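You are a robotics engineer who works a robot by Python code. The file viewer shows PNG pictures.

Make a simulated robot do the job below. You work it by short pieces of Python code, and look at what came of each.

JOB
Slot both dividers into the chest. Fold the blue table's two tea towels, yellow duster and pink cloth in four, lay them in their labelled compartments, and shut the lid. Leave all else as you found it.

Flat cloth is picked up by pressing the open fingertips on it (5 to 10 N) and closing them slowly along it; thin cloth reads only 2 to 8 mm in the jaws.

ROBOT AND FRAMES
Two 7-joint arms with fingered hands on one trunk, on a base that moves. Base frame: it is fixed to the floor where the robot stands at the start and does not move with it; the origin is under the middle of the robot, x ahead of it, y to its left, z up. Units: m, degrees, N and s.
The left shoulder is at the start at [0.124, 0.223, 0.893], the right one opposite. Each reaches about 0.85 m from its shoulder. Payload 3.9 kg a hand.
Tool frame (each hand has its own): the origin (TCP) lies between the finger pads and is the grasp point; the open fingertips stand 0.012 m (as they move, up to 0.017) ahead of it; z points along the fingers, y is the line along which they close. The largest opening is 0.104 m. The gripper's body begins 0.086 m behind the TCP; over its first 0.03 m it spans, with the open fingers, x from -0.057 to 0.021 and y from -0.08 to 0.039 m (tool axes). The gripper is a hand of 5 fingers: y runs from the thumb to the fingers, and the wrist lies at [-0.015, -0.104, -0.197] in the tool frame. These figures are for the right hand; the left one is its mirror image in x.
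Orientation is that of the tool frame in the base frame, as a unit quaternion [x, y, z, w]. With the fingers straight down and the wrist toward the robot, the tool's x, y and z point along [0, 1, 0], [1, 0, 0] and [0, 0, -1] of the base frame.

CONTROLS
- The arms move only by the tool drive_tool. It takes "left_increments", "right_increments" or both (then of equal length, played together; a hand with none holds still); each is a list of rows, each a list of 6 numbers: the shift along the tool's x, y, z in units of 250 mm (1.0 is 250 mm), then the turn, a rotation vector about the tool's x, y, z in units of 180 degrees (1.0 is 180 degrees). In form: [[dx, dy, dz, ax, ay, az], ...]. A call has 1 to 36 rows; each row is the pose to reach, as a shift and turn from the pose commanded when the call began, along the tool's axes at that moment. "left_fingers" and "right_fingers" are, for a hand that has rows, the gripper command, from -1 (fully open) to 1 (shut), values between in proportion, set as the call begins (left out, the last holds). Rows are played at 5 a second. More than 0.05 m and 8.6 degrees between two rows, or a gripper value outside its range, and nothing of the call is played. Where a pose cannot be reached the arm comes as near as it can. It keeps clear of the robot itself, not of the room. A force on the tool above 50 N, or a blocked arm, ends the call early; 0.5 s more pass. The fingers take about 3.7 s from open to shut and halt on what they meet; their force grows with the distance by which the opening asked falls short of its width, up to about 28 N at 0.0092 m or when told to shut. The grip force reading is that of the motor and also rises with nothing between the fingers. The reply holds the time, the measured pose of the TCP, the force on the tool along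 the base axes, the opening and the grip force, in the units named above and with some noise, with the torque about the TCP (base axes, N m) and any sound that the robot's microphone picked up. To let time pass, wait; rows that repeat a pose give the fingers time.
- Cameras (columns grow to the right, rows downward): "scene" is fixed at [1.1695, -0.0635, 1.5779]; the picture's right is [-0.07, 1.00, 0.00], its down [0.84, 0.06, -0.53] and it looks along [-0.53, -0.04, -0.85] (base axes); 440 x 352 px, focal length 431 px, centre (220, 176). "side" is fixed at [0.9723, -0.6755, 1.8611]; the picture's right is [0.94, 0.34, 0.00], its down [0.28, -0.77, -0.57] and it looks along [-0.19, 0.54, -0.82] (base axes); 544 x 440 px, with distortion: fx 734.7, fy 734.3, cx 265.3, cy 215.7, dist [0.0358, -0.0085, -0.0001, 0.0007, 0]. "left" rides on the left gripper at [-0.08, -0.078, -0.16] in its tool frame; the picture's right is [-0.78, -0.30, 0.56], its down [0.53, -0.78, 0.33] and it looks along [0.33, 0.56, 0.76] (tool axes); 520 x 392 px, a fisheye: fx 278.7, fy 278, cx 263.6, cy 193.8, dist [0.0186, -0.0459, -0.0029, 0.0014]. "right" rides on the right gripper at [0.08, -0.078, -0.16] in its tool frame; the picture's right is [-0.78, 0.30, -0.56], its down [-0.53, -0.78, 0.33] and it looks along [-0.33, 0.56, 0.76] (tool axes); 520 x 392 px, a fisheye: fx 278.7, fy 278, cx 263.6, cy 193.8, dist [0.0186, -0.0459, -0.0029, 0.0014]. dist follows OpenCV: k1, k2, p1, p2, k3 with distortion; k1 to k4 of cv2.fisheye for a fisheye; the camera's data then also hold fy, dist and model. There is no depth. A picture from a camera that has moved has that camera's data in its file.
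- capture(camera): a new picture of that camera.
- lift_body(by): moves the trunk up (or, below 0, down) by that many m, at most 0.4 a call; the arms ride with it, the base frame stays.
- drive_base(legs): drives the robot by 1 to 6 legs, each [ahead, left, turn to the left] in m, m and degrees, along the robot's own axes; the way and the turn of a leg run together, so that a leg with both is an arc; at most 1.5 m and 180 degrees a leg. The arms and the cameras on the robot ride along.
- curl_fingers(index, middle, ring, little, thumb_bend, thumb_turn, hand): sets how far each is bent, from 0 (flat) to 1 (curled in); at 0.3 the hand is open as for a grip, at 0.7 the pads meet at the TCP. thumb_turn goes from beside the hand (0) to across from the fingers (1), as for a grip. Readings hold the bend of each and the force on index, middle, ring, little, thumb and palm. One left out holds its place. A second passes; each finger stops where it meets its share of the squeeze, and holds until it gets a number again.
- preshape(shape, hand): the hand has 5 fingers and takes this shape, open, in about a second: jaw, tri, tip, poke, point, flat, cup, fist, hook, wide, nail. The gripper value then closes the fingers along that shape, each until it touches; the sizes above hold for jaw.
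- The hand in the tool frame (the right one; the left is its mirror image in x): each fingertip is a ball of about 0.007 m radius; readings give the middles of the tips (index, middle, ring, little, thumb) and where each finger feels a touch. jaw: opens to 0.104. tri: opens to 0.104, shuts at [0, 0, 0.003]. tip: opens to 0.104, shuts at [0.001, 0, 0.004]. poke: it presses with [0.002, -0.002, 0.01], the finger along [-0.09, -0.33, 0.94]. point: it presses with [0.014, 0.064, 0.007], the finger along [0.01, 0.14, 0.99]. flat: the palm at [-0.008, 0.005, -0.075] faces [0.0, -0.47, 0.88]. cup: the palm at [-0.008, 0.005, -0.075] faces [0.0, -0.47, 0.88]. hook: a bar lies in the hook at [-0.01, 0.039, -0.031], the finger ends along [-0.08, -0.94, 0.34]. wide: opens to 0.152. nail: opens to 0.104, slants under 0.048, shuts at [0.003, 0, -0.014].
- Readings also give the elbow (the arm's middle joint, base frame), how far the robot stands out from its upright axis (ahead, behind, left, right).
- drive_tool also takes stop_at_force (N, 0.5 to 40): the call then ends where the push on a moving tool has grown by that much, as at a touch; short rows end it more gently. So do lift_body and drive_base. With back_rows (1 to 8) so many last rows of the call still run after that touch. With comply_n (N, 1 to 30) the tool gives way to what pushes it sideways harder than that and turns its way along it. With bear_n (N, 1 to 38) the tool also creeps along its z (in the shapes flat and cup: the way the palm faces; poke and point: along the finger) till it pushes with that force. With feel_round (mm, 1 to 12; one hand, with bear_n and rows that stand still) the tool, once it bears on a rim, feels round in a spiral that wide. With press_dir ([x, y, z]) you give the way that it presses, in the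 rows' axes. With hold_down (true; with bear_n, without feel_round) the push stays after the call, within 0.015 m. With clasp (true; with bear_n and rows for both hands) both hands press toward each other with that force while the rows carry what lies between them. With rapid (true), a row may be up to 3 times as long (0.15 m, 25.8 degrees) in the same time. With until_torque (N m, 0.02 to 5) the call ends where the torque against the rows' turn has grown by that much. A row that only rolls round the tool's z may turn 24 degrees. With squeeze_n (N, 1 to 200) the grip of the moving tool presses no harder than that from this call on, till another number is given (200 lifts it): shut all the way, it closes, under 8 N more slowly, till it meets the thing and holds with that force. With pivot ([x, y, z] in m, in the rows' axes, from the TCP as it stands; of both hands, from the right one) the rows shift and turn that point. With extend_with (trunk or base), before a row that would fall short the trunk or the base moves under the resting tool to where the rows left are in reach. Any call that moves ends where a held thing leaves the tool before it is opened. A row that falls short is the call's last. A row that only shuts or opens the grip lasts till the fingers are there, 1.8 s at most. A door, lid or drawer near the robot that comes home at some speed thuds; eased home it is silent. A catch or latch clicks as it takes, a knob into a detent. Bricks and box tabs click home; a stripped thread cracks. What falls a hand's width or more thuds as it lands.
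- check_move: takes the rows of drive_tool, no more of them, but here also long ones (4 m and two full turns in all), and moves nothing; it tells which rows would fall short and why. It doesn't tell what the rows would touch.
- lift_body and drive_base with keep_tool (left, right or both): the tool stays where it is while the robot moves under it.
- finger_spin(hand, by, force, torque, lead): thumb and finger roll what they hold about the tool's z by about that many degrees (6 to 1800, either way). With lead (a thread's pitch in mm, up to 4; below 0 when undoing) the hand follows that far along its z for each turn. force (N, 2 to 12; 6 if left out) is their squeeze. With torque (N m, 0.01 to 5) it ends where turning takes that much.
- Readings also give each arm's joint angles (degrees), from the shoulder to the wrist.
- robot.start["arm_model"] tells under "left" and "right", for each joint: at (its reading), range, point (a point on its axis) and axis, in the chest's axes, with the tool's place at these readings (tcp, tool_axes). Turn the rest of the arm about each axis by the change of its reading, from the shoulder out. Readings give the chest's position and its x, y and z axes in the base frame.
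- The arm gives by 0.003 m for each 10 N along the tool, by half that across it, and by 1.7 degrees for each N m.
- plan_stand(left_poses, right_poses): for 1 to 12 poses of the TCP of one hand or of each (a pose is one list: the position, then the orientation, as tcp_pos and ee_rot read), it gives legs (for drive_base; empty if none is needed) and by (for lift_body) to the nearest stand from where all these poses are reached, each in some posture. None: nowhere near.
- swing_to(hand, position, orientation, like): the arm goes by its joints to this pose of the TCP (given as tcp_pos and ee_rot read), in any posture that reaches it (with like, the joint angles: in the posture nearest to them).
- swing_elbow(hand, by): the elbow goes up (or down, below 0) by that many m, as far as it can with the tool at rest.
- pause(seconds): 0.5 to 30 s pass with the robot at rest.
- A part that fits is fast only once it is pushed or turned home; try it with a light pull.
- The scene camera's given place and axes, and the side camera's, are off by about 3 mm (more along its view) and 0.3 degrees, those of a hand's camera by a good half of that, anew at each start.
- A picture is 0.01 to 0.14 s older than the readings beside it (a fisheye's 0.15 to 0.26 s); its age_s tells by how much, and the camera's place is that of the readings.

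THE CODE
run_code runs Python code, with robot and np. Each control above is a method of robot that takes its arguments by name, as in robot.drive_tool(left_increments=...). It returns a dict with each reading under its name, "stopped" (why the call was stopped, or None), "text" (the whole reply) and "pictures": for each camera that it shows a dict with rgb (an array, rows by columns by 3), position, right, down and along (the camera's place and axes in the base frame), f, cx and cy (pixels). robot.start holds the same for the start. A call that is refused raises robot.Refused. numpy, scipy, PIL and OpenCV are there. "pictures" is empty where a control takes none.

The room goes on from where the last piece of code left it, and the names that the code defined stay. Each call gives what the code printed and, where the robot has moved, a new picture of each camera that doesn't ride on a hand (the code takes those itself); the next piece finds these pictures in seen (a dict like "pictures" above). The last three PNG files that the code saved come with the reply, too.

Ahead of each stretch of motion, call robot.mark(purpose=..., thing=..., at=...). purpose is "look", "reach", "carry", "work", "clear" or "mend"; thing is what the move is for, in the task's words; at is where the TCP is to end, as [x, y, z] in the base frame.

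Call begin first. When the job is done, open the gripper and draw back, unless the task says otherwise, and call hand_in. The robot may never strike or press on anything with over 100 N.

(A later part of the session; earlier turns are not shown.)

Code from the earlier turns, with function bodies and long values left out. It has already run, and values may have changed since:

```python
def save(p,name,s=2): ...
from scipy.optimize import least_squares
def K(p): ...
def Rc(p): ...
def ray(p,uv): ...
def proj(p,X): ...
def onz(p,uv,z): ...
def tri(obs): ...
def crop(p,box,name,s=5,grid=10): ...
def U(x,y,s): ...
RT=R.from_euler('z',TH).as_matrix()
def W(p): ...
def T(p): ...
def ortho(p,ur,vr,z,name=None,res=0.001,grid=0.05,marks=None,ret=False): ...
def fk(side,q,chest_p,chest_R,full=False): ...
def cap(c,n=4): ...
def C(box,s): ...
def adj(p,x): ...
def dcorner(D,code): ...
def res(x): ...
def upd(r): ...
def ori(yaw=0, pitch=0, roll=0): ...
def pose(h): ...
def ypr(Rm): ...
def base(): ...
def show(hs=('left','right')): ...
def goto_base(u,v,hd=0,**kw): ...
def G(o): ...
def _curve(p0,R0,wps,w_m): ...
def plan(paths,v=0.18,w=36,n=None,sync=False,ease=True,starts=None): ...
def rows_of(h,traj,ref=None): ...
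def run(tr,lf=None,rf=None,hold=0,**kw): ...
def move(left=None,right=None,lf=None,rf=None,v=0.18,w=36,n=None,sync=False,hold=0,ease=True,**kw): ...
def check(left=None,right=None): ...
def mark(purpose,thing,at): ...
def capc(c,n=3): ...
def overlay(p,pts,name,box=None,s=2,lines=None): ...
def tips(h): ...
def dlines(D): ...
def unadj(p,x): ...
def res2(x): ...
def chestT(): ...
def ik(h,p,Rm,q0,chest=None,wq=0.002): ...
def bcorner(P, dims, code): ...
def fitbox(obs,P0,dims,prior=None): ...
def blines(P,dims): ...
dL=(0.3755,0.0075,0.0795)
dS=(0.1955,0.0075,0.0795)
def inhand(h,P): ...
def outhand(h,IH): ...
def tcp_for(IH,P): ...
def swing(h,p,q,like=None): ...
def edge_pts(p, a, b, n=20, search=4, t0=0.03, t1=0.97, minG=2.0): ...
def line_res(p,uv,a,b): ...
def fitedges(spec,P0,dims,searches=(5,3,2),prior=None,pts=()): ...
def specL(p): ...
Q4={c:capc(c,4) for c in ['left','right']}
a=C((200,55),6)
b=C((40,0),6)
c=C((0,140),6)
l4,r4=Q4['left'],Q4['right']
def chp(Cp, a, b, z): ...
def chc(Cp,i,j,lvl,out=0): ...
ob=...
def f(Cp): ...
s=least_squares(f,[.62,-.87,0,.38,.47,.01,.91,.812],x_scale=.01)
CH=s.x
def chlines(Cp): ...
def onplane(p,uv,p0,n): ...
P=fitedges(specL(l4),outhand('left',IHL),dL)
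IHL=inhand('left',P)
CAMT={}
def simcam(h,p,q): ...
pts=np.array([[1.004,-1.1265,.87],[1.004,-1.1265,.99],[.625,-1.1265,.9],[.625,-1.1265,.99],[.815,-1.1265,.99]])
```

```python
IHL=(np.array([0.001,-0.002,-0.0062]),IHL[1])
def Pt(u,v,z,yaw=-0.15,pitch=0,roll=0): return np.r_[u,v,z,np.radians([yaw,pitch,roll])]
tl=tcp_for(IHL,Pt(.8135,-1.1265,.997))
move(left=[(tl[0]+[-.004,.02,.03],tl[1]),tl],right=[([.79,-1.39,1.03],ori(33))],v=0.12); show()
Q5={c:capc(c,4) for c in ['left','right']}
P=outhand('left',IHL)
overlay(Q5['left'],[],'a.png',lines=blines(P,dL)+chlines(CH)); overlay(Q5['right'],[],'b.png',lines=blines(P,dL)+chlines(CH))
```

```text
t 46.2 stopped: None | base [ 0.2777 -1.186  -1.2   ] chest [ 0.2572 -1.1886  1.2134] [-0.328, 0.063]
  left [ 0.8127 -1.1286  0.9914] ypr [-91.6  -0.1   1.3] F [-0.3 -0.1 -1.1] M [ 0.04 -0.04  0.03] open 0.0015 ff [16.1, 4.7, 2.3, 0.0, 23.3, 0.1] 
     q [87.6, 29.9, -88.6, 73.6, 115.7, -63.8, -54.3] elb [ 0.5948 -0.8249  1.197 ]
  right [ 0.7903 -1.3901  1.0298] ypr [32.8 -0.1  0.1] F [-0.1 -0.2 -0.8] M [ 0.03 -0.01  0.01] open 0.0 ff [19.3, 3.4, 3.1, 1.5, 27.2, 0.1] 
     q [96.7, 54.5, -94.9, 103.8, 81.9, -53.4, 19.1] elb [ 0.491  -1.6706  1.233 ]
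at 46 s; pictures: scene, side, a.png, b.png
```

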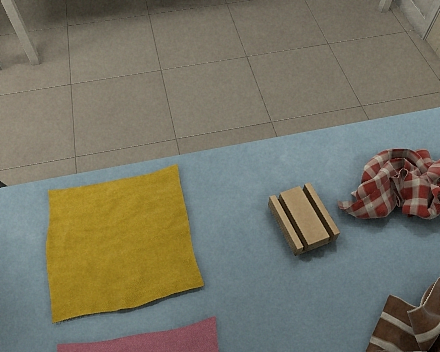

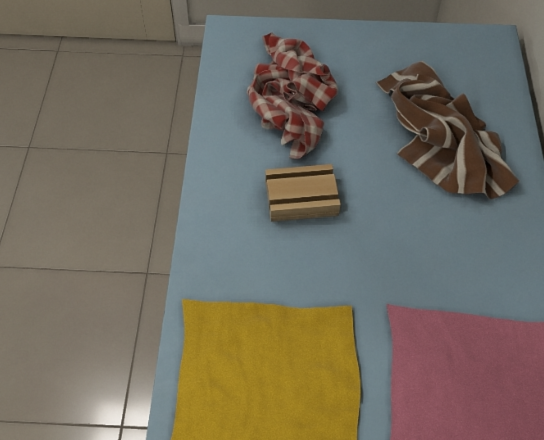

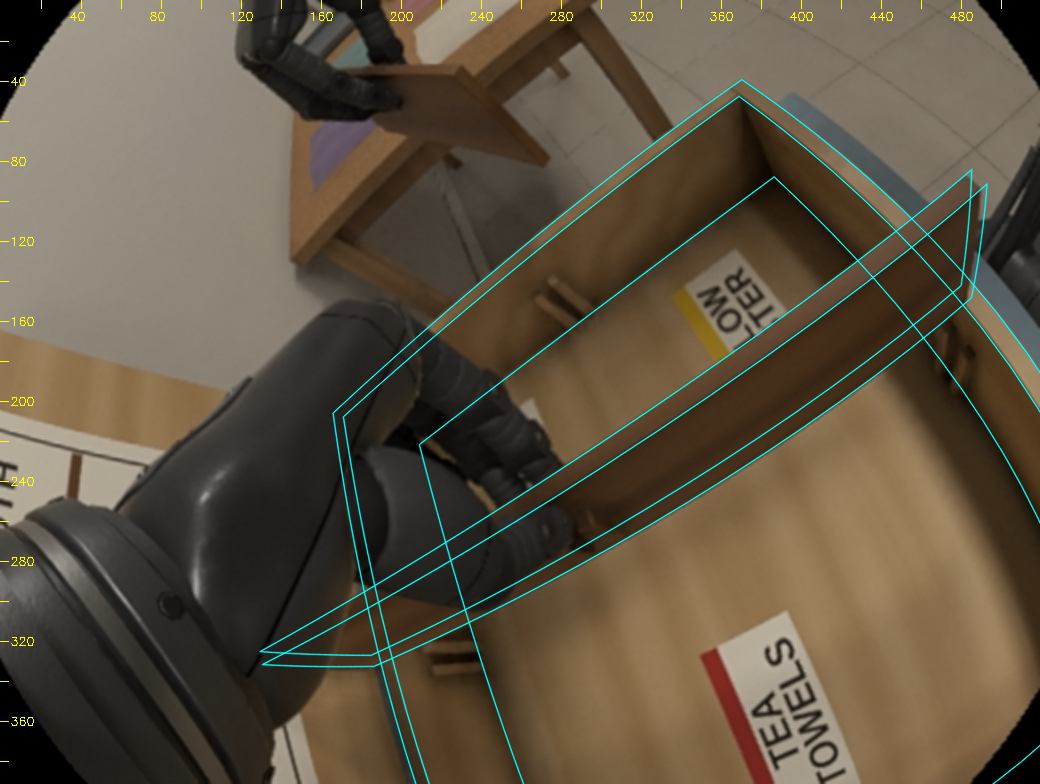

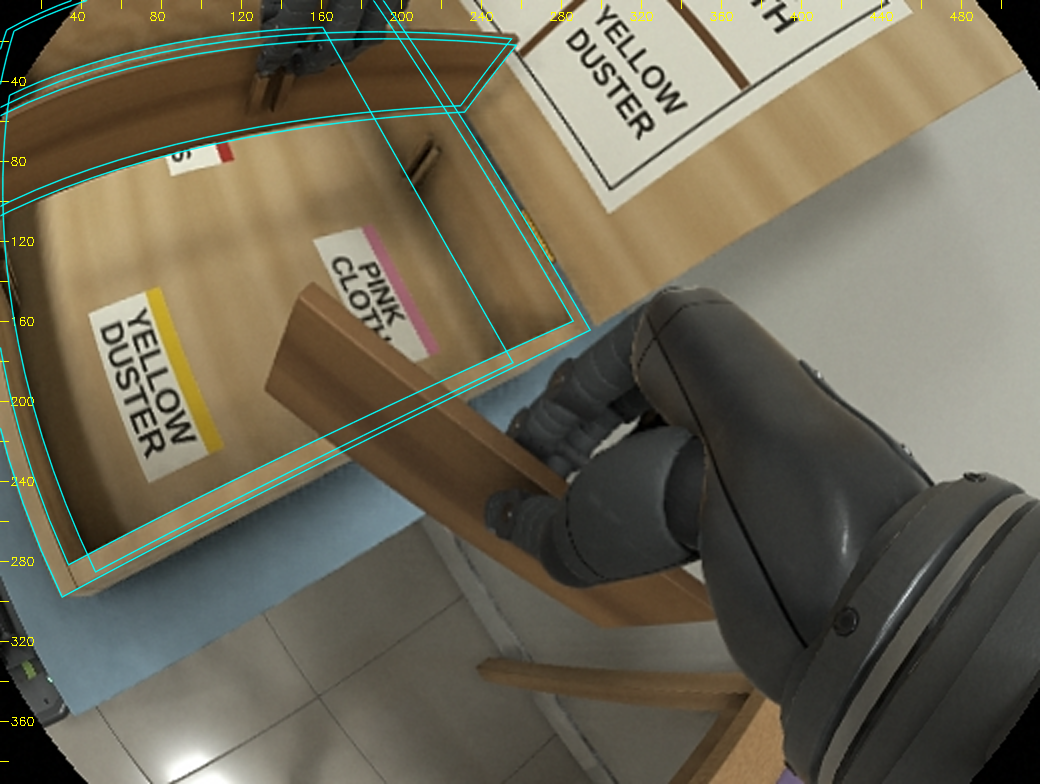

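```python
l5,r5=Q5['left'],Q5['right']
def gam(p,g=0.7):
    q=dict(p); q['rgb']=(255*(np.asarray(p['rgb'])/255.)**g).astype(np.uint8); return q
overlay(gam(l5),[],'a.png',box=(430,70,520,210),s=8)
overlay(gam(l5),[],'b.png',box=(150,280,270,360),s=9)
overlay(gam(r5),[],'c.png',box=(180,0,290,105),s=9)
```

```text
at 46 s; pictures: a.png, b.png, c.png
```

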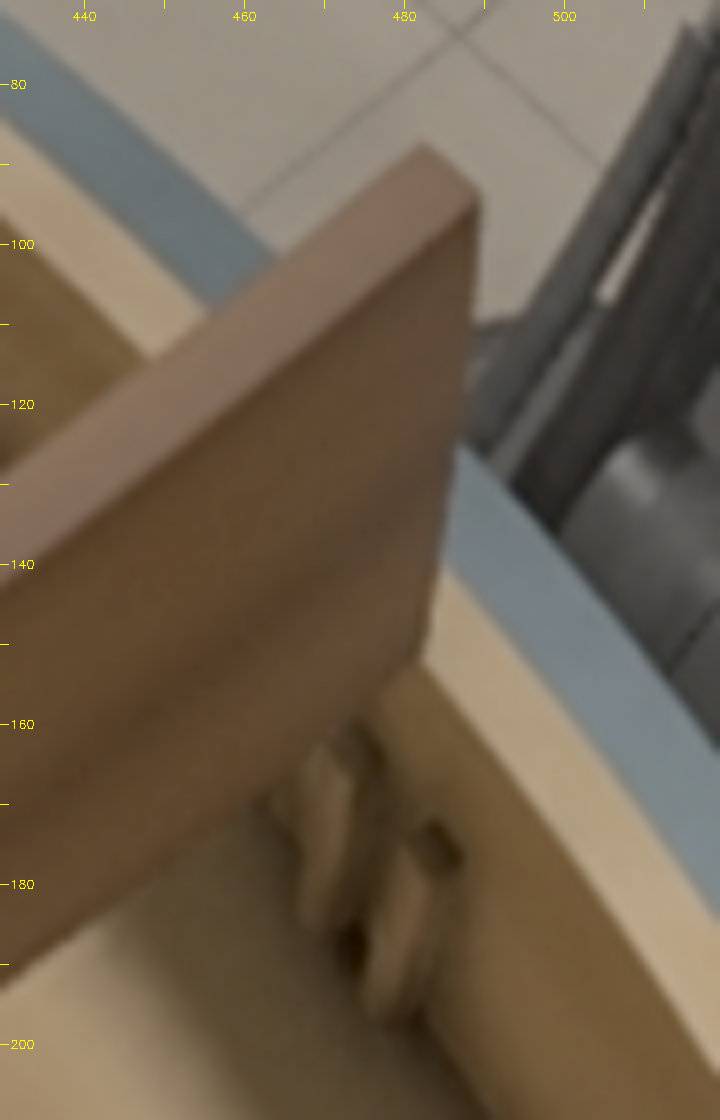

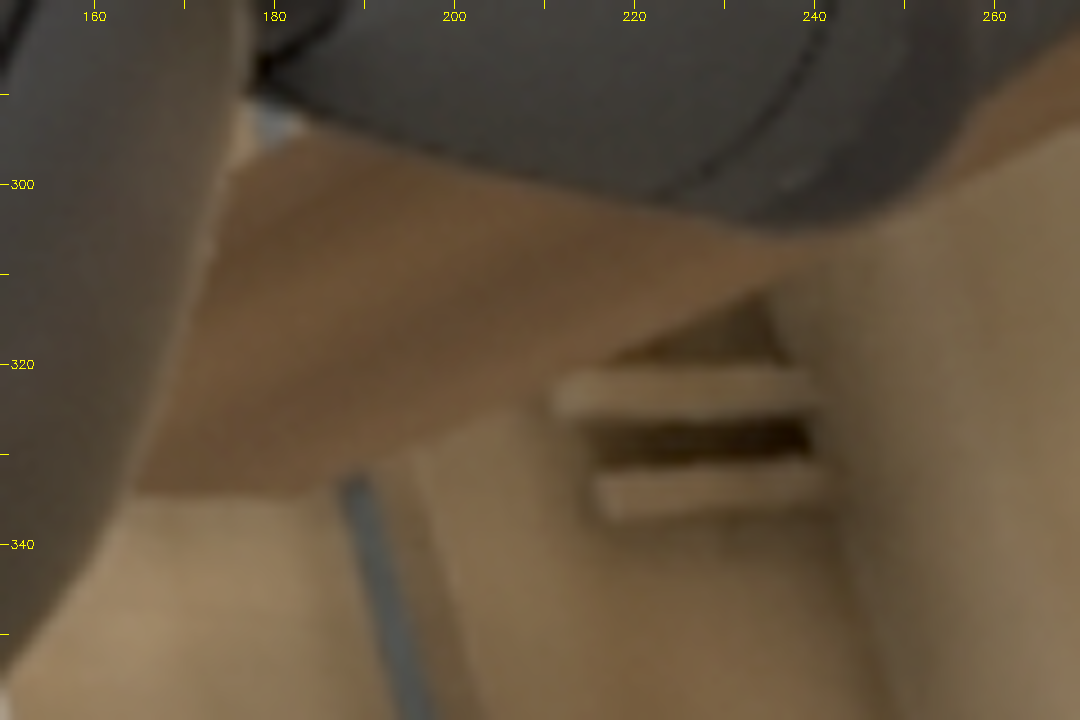

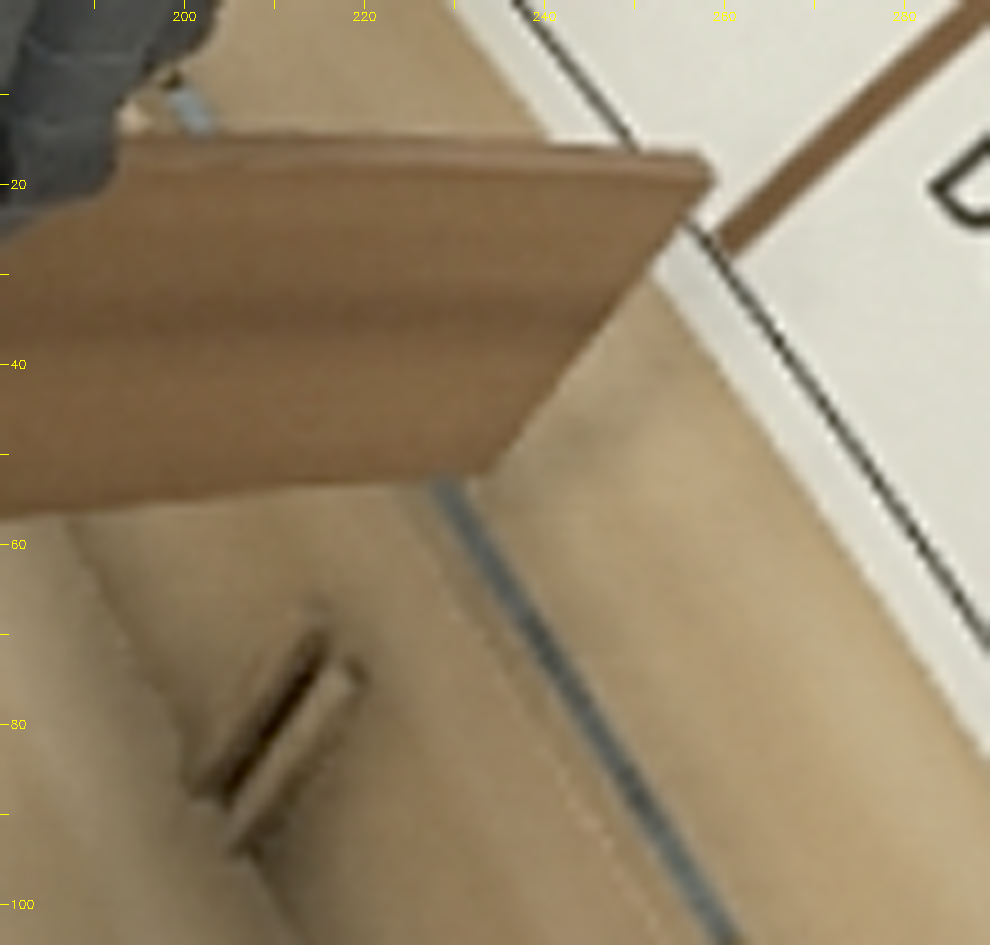

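```python
A=C((430,70),8); B=C((150,280),9); Cc=C((180,0),9)
def specR(p): return [(p,(-1,-1,0),(1,-1,0),.1,.95,20),(p,(1,-1,1),(1,-1,0),.1,.9,8),(p,(-1,1,1),(1,1,1),.8,.97,6)]
ptsD=[(l5,(-1,-1,1),A(423,139)),(l5,(-1,1,1),A(484,196)),(l5,(-1,1,0),A(420,660)),(r5,(1,-1,0),Cc(492,474)),(r5,(1,-1,1),Cc(718,181)),(r5,(1,1,1),Cc(698,152))]
P=fitedges(specL(l5)+specR(r5),outhand('left',IHL),dL,pts=ptsD)
# chest edges: (pic, cornerA, cornerB, t0,t1)
ce=[(l4,(0,0,1,1),(0,1,1,1),.02,.2),(l4,(0,0,1,1),(0,1,1,1),.5,.8),(l4,(0,0,1,0),(0,1,1,0),.03,.2),(l4,(0,0,1,0),(0,1,1,0),.5,.95),(l4,(0,0,1,1),(1,0,1,1),.05,.6),(l4,(0,1,1,1),(1,1,1,1),.3,.55),(l4,(0,1,1,0),(1,1,1,0),.05,.5),
(r4,(0,1,1,0),(1,1,1,0),.03,.4),(r4,(0,1,1,0),(1,1,1,0),.7,.95),(r4,(0,0,1,1),(0,1,1,1),.8,.98),(r4,(1,0,1,1),(1,1,1,1),.3,.65),(r4,(1,0,1,1),(1,1,1,1),.88,.98),
(l5,(0,0,1,1),(0,1,1,1),.42,.52),(l5,(0,0,1,0),(0,1,1,0),.38,.52),(l5,(0,0,1,0),(0,1,1,0),.72,.95),(l5,(0,1,1,1),(1,1,1,1),.25,.7),(l5,(1,0,1,1),(1,1,1,1),.4,.48),
(r5,(0,1,1,0),(1,1,1,0),.03,.35),(r5,(0,0,1,1),(0,1,1,1),.85,.98),(r5,(1,0,1,1),(1,1,1,1),.5,.68),(r5,(1,0,1,1),(1,1,1,1),.88,.98)]
CE=[(p,k1,k2,edge_pts(p,chc(CH,*k1),chc(CH,*k2),8,1.8,t0,t1)) for p,k1,k2,t0,t1 in ce]
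DE=[(p,k1,k2,edge_pts(p,bcorner(P,dL,k1),bcorner(P,dL,k2),n,2,t0,t1)) for p,k1,k2,t0,t1,n in specL(l5)+specR(r5)]
pics=[l4,r4,l5,r5]; hand=[0,1,0,1]
idx=lambda p:[i for i,q in enumerate(pics) if q is p][0]
# free points: front rail tops (2), back rail tops(2)
fp=[[(l4,a(940,475)),(l5,A(352,748))],[(l4,a(982,510)),(l5,A(437,848))],[(r4,b(560,250)),(l5,B(566,398)),(r5,Cc(342,675))],[(r4,b(525,224)),(l5,B(606,497)),(r5,Cc(311,618))],
[(l4,a(793,655)),(r4,c(98,227)),(r5,U(88,314,2))],[(l4,a(576,425)),(r4,c(426,560)),(r5,U(149,482,2)),(l5,U(736,248,2))],[(l4,a(449,539)),(r4,c(569,375)),(r5,U(223,447,2)),(l5,U(673,292,2))]]
def J(x,parts=False):
    Cp=x[:8]; Pd=x[8:14]; dd=x[14:17]; dc=x[17:29].reshape(2,6); dp=x[29:53].reshape(4,6); X=x[53:].reshape(-1,3)
    ps=[adj(p,dc[hand[i]]+dp[i]) for i,p in enumerate(pics)]; r={}
    r['ce']=np.concatenate([line_res(ps[idx(p)],uv,chc(Cp,*k1),chc(Cp,*k2)) for p,k1,k2,uv in CE if len(uv)])/.5
    r['cp']=np.ravel([proj(ps[idx(p)],W(chc(Cp,*k)))-uv for p,k,uv in ob])/.5
    r['de']=np.concatenate([line_res(ps[idx(p)],uv,bcorner(Pd,dd,k1),bcorner(Pd,dd,k2)) for p,k1,k2,uv in DE if len(uv)])/.5
    r['dp']=np.ravel([proj(ps[idx(p)],W(bcorner(Pd,dd,k)))-uv for p,k,uv in ptsD])/.5
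    r['fp']=np.ravel([proj(ps[idx(p)],W(X[j]))-uv for j,o in enumerate(fp) for p,uv in o])/.6
    sg=np.r_[[.001]*3,[np.radians(.1)]*3]
    r['pr']=np.r_[(dc/sg).ravel(),(dp/(sg*.5)).ravel(),(dd-[.376,.008,.08])/[.001,.0005,.0005]]
    return r if parts else np.concatenate(list(r.values()))
X0=np.array([T(tri(o)[0]) for o in fp])
s=least_squares(J,np.r_[CH,P,dL,np.zeros(36),X0.ravel()],x_scale=.01,loss='soft_l1'); x5=s.x
print({k:np.sqrt(np.mean(v**2)).round(2) for k,v in J(x5,True).items()})
print('chest',x5[:8],np.degrees(x5[2])); print('div',x5[8:11],np.degrees(x5[11:14]),x5[14:17]); print(x5[17:53].reshape(-1,6)*[1,1,1,57,57,57]); print(x5[53:].reshape(-1,3))
for e in (-1,1): print('bottom end',bcorner(x5[8:14],x5[14:17],(e,0,0)))
print('walls at slot',chp(x5[:8],0,.249,0),chp(x5[:8],x5[3],.249,0))
```

```text
efit [ 0.8148 -1.127   0.9979] [ 0.2981 -1.528   0.7291] rms 0.3 [15, 15, 10, 8, 4, 2, 20, 8, 6]
{'ce': np.float64(0.2), 'cp': np.float64(1.1), 'de': np.float64(0.6), 'dp': np.float64(0.46), 'fp': np.float64(0.55), 'pr': np.float64(0.31)}
chest [ 0.6249 -0.8773 -0.0042  0.3795  0.4497  0.0117  0.9     0.8125] -0.24198268232551684
div [ 0.8151 -1.1268  0.9978] [ 0.3519 -1.4656  0.7699] [0.3763 0.0076 0.0795]
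[[-0.     -0.     -0.0001  0.0766 -0.0313  0.0093]
 [-0.0003 -0.0001  0.      0.0133  0.0141 -0.0514]
 [ 0.0001  0.      0.      0.0078 -0.0115  0.0018]
 [-0.     -0.0001  0.0002  0.0039 -0.0082 -0.013 ]
 [-0.0001 -0.     -0.0001  0.0076  0.0038  0.0005]
 [-0.0001  0.0001 -0.0002 -0.0006  0.0119  0.0012]]
[[ 0.629  -1.1321  0.8745]
 [ 0.629  -1.114   0.8769]
 [ 0.9986 -1.1337  0.8706]
 [ 0.9989 -1.1172  0.8694]
 [ 0.6868 -1.163   0.8125]
 [ 0.6864 -1.2926  0.8129]
 [ 0.7449 -1.2931  0.815 ]]
bottom end [ 0.6291 -1.1269  0.9135]
bottom end [ 1.0053 -1.1246  0.9231]
walls at slot [ 0.6239 -1.1263  0.    ] [ 1.0034 -1.1279  0.    ]
at 46 s; pictures: none, as the robot has not moved
```

```python
CH=x5[:8].copy(); dL=tuple(x5[14:17]); IHL=inhand('left',x5[8:14]); print(IHL)
tgt=lambda z: tcp_for(IHL,Pt(.8137,-1.1248,z,-0.24))
mark('carry','long divider',tgt(.8925)[0])
r=move(left=[tgt(.987),tgt(.960)],v=0.025,w=4,stop_at_force=3); show(['left'])
l6,r6=capc('left',4),capc('right',4)
P=fitedges(specL(l6)+specR(r6),outhand('left',IHL),dL,searches=(3,2))
for e in (-1,1): print('bottom end',bcorner(P,dL,(e,0,0)))
overlay(gam(l6),[],'a.png',box=(430,70,520,210),s=8)
overlay(gam(l6),[],'b.png',box=(150,280,270,360),s=9)
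overlay(gam(r6),[],'c.png',box=(170,10,280,115),s=9)
```

```text
(array([ 0.0025, -0.0019, -0.0063]), array([[ 0.9994, -0.0341, -0.003 ],
       [-0.034 , -0.9993,  0.0153],
       [-0.0036, -0.0152, -0.9999]]))
t 48.5 stopped: None | base [ 0.2777 -1.186  -1.2   ] chest [ 0.2572 -1.1886  1.2134] [-0.328, 0.063]
  left [ 0.8109 -1.1265  0.9539] ypr [-92.3  -0.6  -0.2] F [ 0.2 -0.1 -1.2] M [ 0.03  0.04 -0.01] open 0.0015 ff [16.3, 4.5, 2.3, 0.0, 23.1, 0.0] 
     q [83.2, 29.2, -88.1, 71.1, 115.4, -63.2, -57.9] elb [ 0.5946 -0.8291  1.174 ]
efit [ 0.8144 -1.1235  0.962 ] [ 0.4544 -0.5076 -0.3281] rms 0.37 [15, 15, 10, 8, 4, 2, 20, 8, 6]
bottom end [ 0.6269 -1.1254  0.8809]
bottom end [ 1.0032 -1.1224  0.8842]
at 49 s; pictures: scene, side, a.png, b.png, c.png
```

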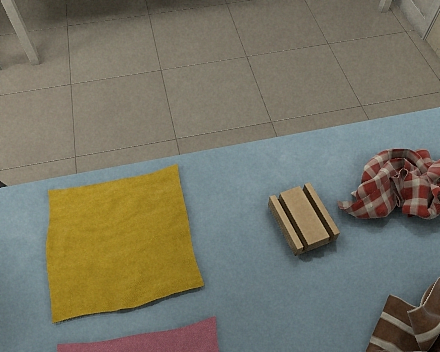

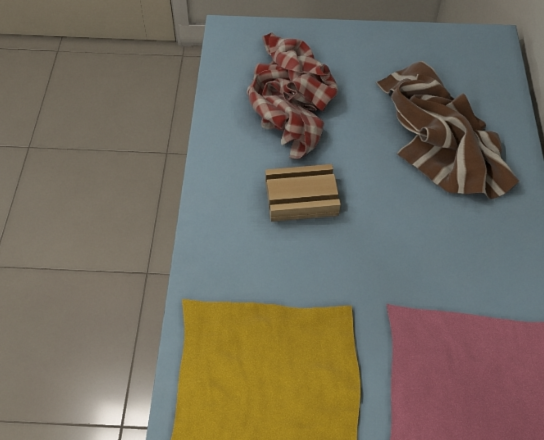

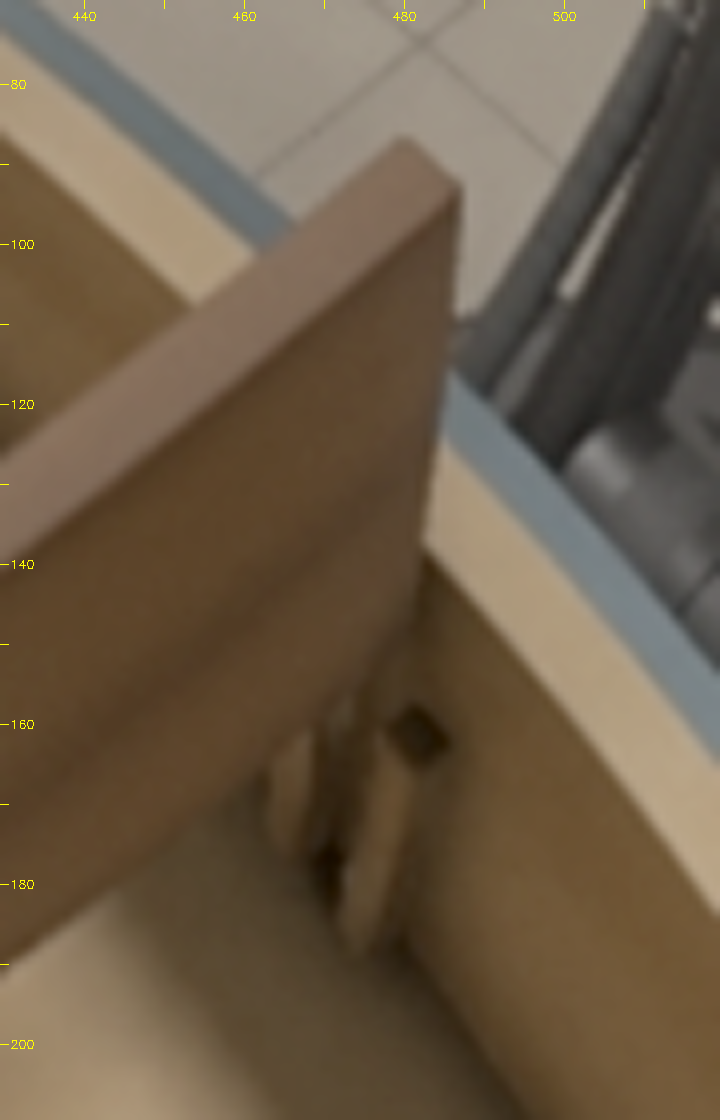

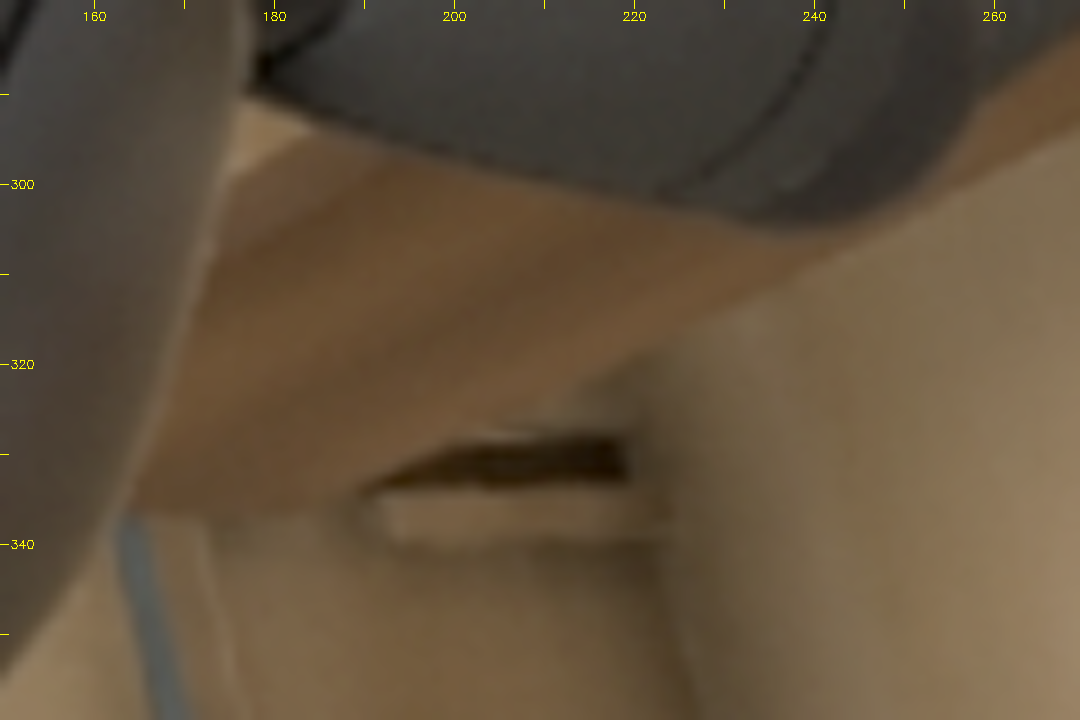

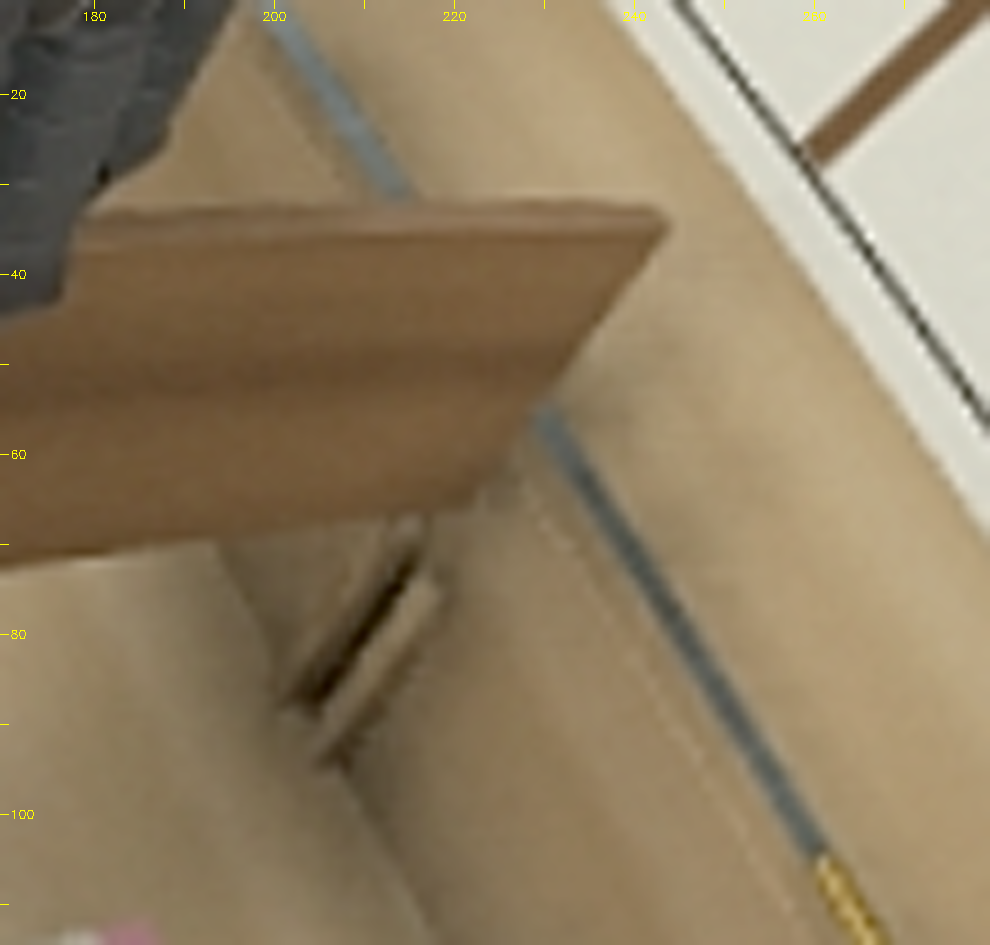

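```python
IHL=inhand('left',P)
r=move(left=[tgt(.958),tgt(.925)],v=0.02,w=1.5,stop_at_force=3); show(['left'])
l7,r7=capc('left',4),capc('right',4)
P=fitedges(specL(l7)+specR(r7),outhand('left',IHL),dL,searches=(3,2))
for e in (-1,1): print('bottom end',bcorner(P,dL,(e,0,0)))
overlay(gam(l7),[],'a.png',box=(430,70,520,210),s=6)
overlay(gam(l7),[],'b.png',box=(140,280,260,360),s=7)
overlay(gam(r7),[],'c.png',box=(160,20,270,125),s=7)
```

```text
t 51.3 stopped: stopped in row 11 (left hand): the force on the tool changed by as much as was asked; the commanded pose now lies on the row's line, as far along as the tool got | base [ 0.2777 -1.186  -1.2   ] chest [ 0.2575 -1.1886  1.2125] [-0.328, 0.064]
  left [ 0.8101 -1.1274  0.935 ] ypr [-92.9  -0.5  -0.6] F [ 0.7  0.1 -1.5] M [-0.02 -0.07  0.02] open 0.0015 ff [16.1, 4.9, 2.1, 0.0, 23.1, 0.1] 
     q [81.4, 28.4, -88.1, 69.7, 115.1, -62.9, -59.5] elb [ 0.5956 -0.8325  1.164 ]
efit [ 0.813  -1.1252  0.9417] [-0.2052 -0.0063  0.3214] rms 0.42 [15, 15, 10, 8, 4, 2, 20, 8, 6]
bottom end [ 0.6249 -1.1241  0.8621]
bottom end [ 1.0012 -1.1255  0.8622]
at 51 s; pictures: scene, side, a.png, b.png, c.png
```

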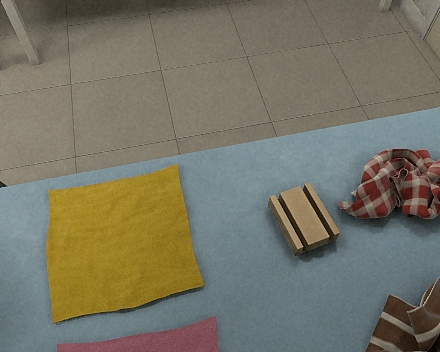

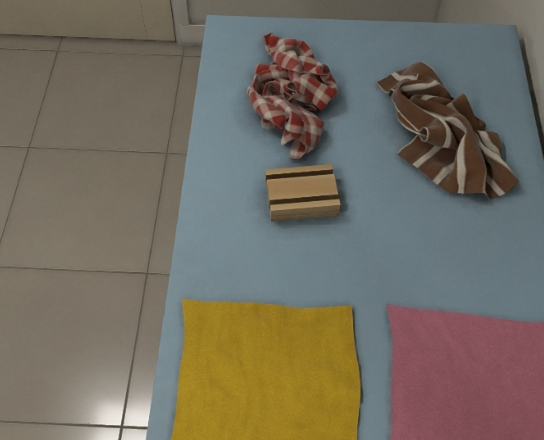

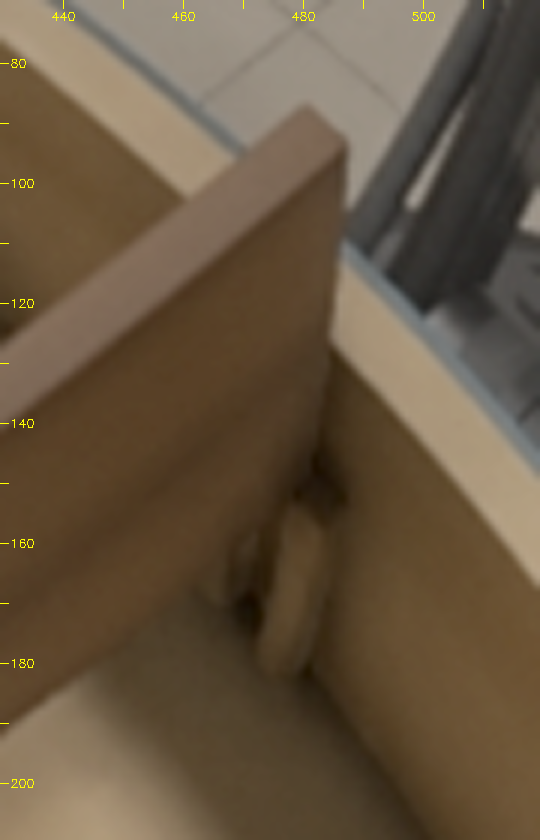

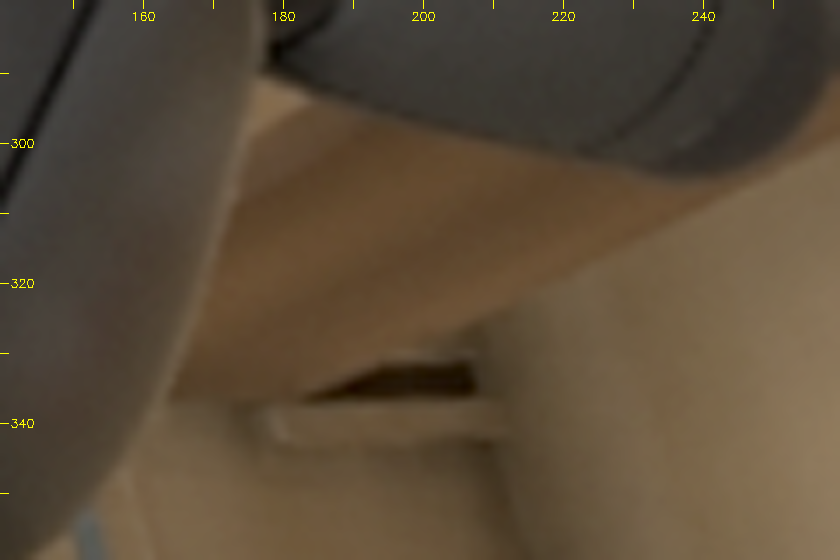

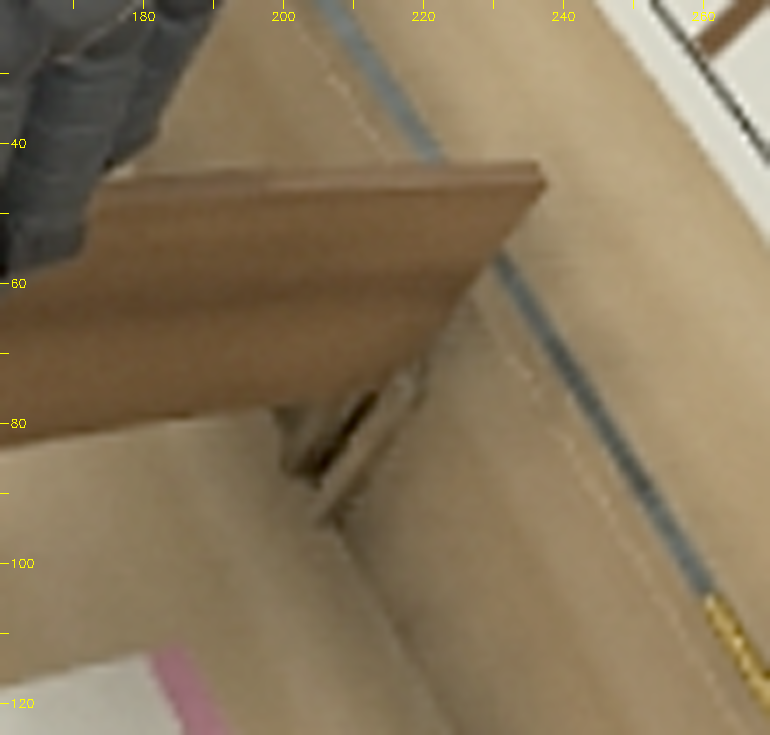

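```python
p,q=pose('left')
mark('work','long divider',[.811,-1.1272,.885])
r=move(left=[(p+[.0007,.0002,-.004],None),(p+[.0007,.0002,-.054],None)],v=0.025,stop_at_force=9); show(['left'])
l7,r7=capc('left',4),capc('right',4)
P=fitedges(specL(l7)+specR(r7),outhand('left',IHL),dL,searches=(3,2))
for e in (-1,1): print('bottom end',bcorner(P,dL,(e,0,0)))
save(gam(l7),'a.png'); save(gam(r7),'b.png')
```

```text
t 54.1 stopped: None | base [ 0.2776 -1.186  -1.2   ] chest [ 0.2561 -1.1886  1.2125] [-0.328, 0.064]
  left [ 0.8102 -1.1279  0.885 ] ypr [-92.7  -0.5  -0.6] F [-0.7  1.2  6.1] M [ 0.02 -0.12  0.04] open 0.0015 ff [16.0, 5.0, 2.3, 0.2, 24.7, 0.0] 
     q [76.0, 26.6, -87.6, 65.8, 113.4, -60.4, -63.6] elb [ 0.5927 -0.8421  1.135 ]
efit [ 0.813  -1.1247  0.8931] [-0.1538  0.0099 -0.2267] rms 0.53 [15, 15, 10, 7, 4, 2, 20, 8, 6]
bottom end [ 0.6249 -1.1246  0.8136]
bottom end [ 1.0012 -1.1256  0.8135]
at 54 s; pictures: scene, side, a.png, b.png
```

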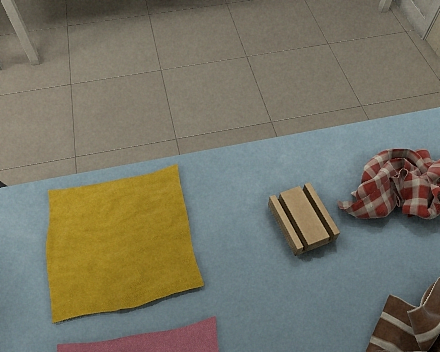

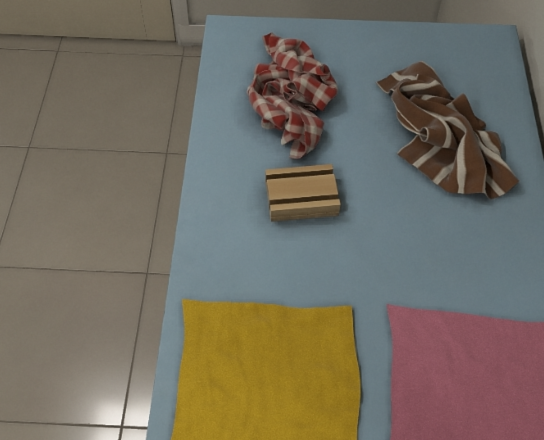

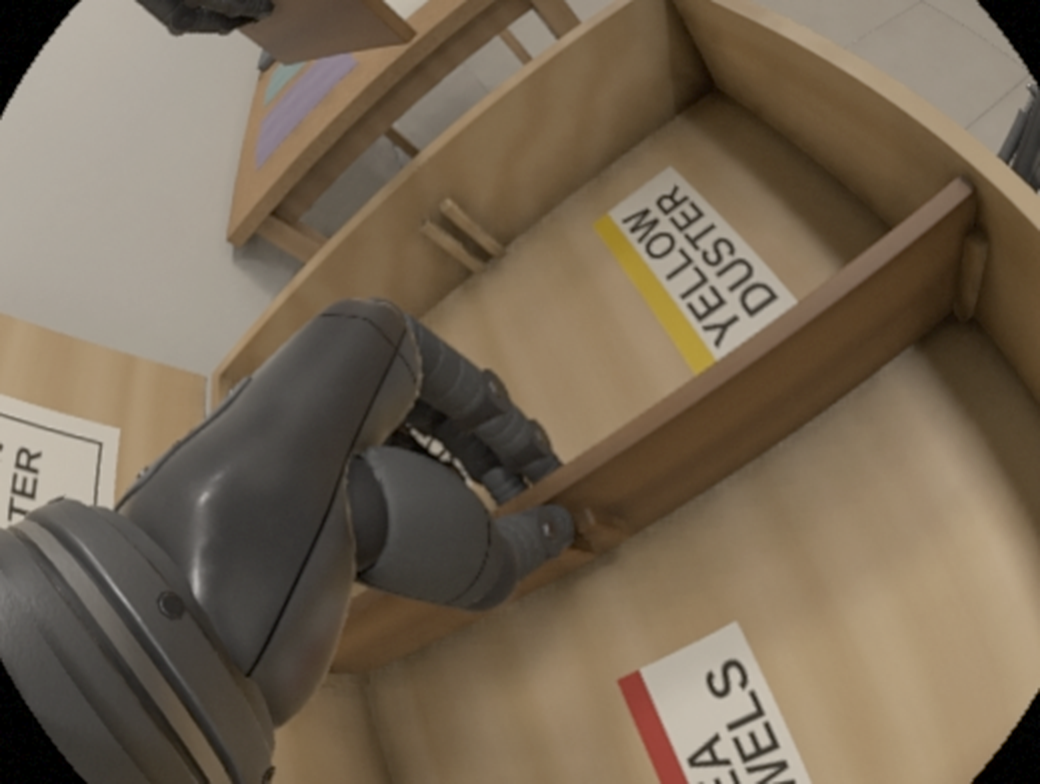

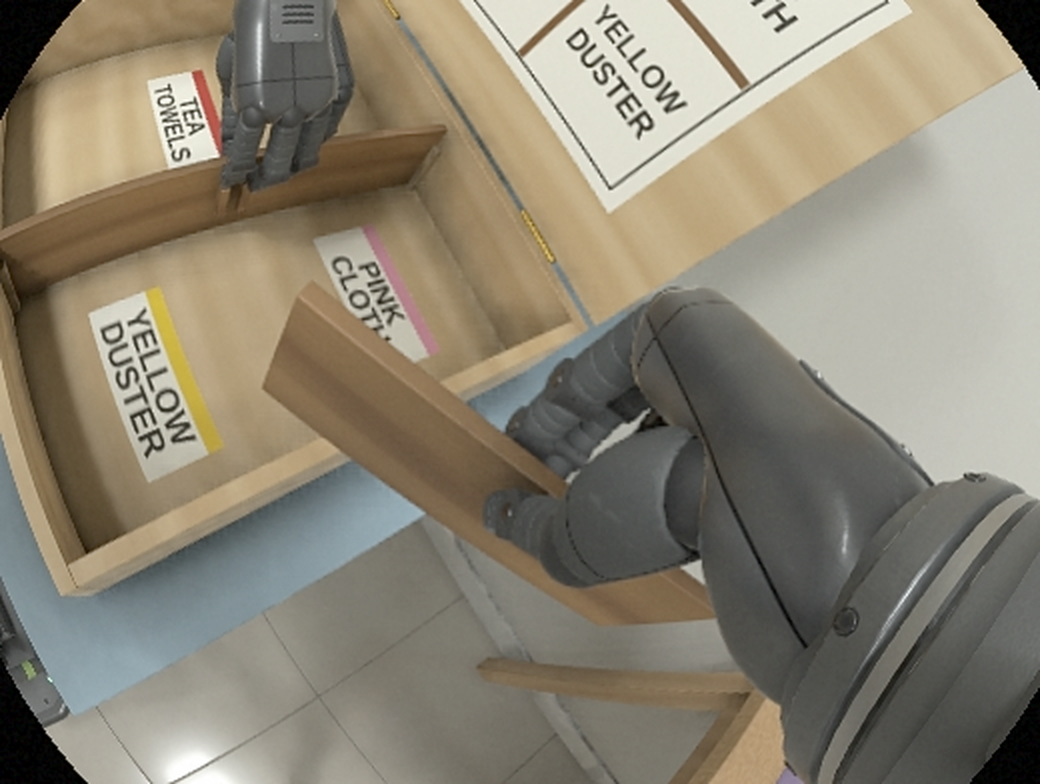

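```python
p,q=pose('left')
r=move(left=[(p+[0,0,-.003],None)],n=3,stop_at_force=7); show(['left'])
l8,r8=capc('left',4),capc('right',4)
P=fitedges(specL(l8)+specR(r8),P,dL,searches=(2,2))
for e in (-1,1): print('bottom end',bcorner(P,dL,(e,0,0)))
PLong=P.copy()
overlay(gam(r8),[],'a.png',box=(110,120,380,325),s=4)
overlay(gam(l8),[],'b.png',box=(195,85,275,150),s=10)
```

```text
t 55.0 stopped: None | base [ 0.2776 -1.186  -1.2   ] chest [ 0.2553 -1.1886  1.2126] [-0.328, 0.064]
  left [ 0.8104 -1.1279  0.8847] ypr [-92.7  -0.6  -0.5] F [-1.8  1.8 10.8] M [-0.02 -0.08  0.01] open 0.0015 ff [16.2, 5.4, 2.5, 0.3, 25.5, 0.0] 
     q [75.8, 26.5, -87.4, 65.5, 113.4, -60.4, -63.9] elb [ 0.5934 -0.8433  1.134 ]
efit [ 0.8116 -1.1253  0.8923] [-0.179  -0.0383  0.521 ] rms 0.45 [15, 15, 10, 7, 4, 2, 20, 8, 6]
bottom end [ 0.6235 -1.124   0.8127]
bottom end [ 0.9998 -1.1252  0.813 ]
at 55 s; pictures: scene, side, a.png, b.png
```

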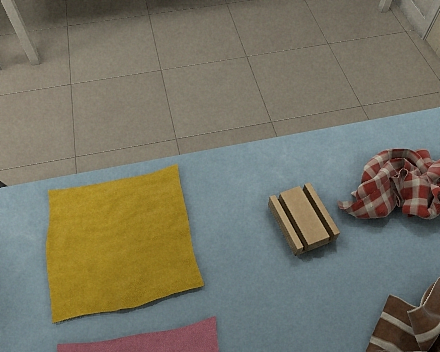

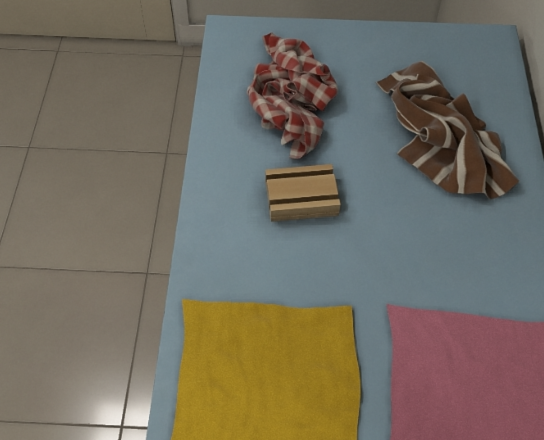

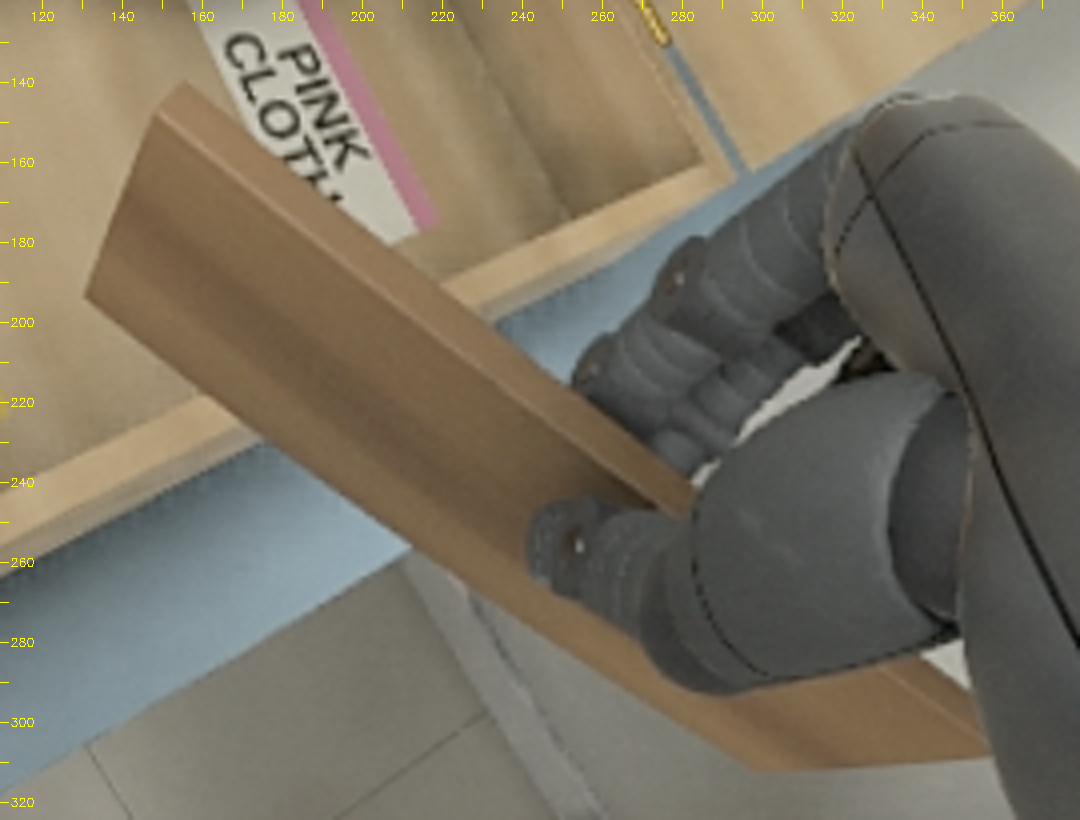

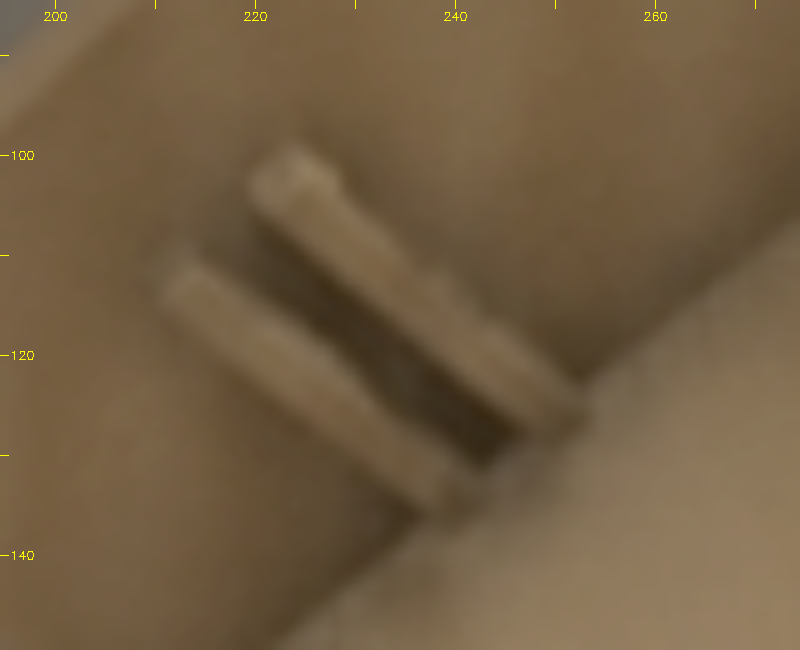

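```python
k=C((110,120),4)
p,q=pose('right'); P0=np.r_[p+[0,0,.018],np.radians([33+90-8,0,0])]
ptsS=lambda p:[(p,(1,-1,1),k(184,81)),(p,(1,1,1),k(157,115)),(p,(1,1,0),k(85,295)),(p,(-1,1,0),k(757,769))]
def specS(p): return [(p,(1,-1,1),(-1,-1,1),.03,.42,12),(p,(1,1,0),(-1,1,0),.03,.97,20),(p,(1,1,1),(1,1,0),.1,.9,8),(p,(-1,1,0),(-1,1,1),.1,.6,6),(p,(1,-1,1),(-1,-1,1),.82,.9,3)]
pri=lambda P:(P[:3]-pose('right')[0]-[0,0,.0185])/[.002,.002,.001]
P=fitbox(ptsS(r8),P0,dS,pri); P=fitedges(specS(r8),P,dS,(3,2),prior=pri); IHS=inhand('right',P); print(IHS)
B2=C((195,85),10)
for q_ in [(290,190),(185,285),(560,420),(445,515)]: print(onplane(l8,B2(*q_),[0,-1.3205,0],np.array([0,1,0])))
p,q=pose('left')
mark('clear','long divider',[.80,-0.99,.98])
move(left=[(p+[0,0,.002],None)],lf=G(0.036),n=4)
tS=lambda z,u=.8125,v=-1.2282: tcp_for(IHS,Pt(u,v,z,90-0.24))
move(left=[(p+[0,0.003,.05],None),([.80,-0.99,.98],ori(-90))],v=0.14)
mark('carry','short divider',tS(.8925)[0])
t=tS(.995)
move(right=[(t[0]+[0,-.02,.02],t[1]),t],v=0.12); show()
l9,r9=capc('left',4),capc('right',4)
P=outhand('right',IHS)
overlay(l9,[],'a.png',lines=blines(P,dS)+blines(PLong,dL)); overlay(r9,[],'b.png',lines=blines(P,dS)+blines(PLong,dL))
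```

```text
fit [ 0.7893 -1.3916  1.0487] [116.0957   1.1725  -0.6753] rms 0.35 [ 0.3  0.2 -0.5 -0.5  0.1  0.2 -0.  -0.1 -0.  -0.8 -0.1]
efit [ 0.7891 -1.3913  1.0489] [115.8609   1.3002  -0.0705] rms 0.33 [12, 20, 8, 6, 3]
(array([-0.0008, -0.0008, -0.0186]), array([[ 0.9924,  0.1201,  0.0252],
       [ 0.1201, -0.9928,  0.0027],
       [ 0.0254,  0.0004, -0.9997]]))
[ 0.8039 -1.3205  0.871 ]
[ 0.821  -1.3205  0.8709]
[ 0.8038 -1.3205  0.8173]
[ 0.8236 -1.3205  0.8174]
t 64.4 stopped: None | base [ 0.2777 -1.186  -1.2   ] chest [ 0.2572 -1.1867  1.2131] [-0.327, 0.065]
  left [ 0.8004 -0.9893  0.9794] ypr [-90.2  -0.2  -0.1] F [-0.4  0.2  0.3] M [-0.01 -0.05  0.02] open 0.0381 ff [0.0, 0.1, 0.0, 0.1, 0.1, 0.1] 
     q [83.2, 45.9, -83.5, 75.7, 117.7, -71.9, -65.2] elb [ 0.5429 -0.7484  1.183 ]
  right [ 0.8137 -1.227   0.9767] ypr [ 6.8 -0.3  1.4] F [ 0.1  0.1 -0.8] M [0.01 0.02 0.01] open 0.0 ff [18.6, 3.6, 1.8, 1.9, 25.8, 0.0] 
     q [92.2, 24.9, -98.5, 97.3, 54.3, -67.1, 74.8] elb [ 0.5936 -1.5367  1.217 ]
at 64 s; pictures: scene, side, a.png, b.png
```

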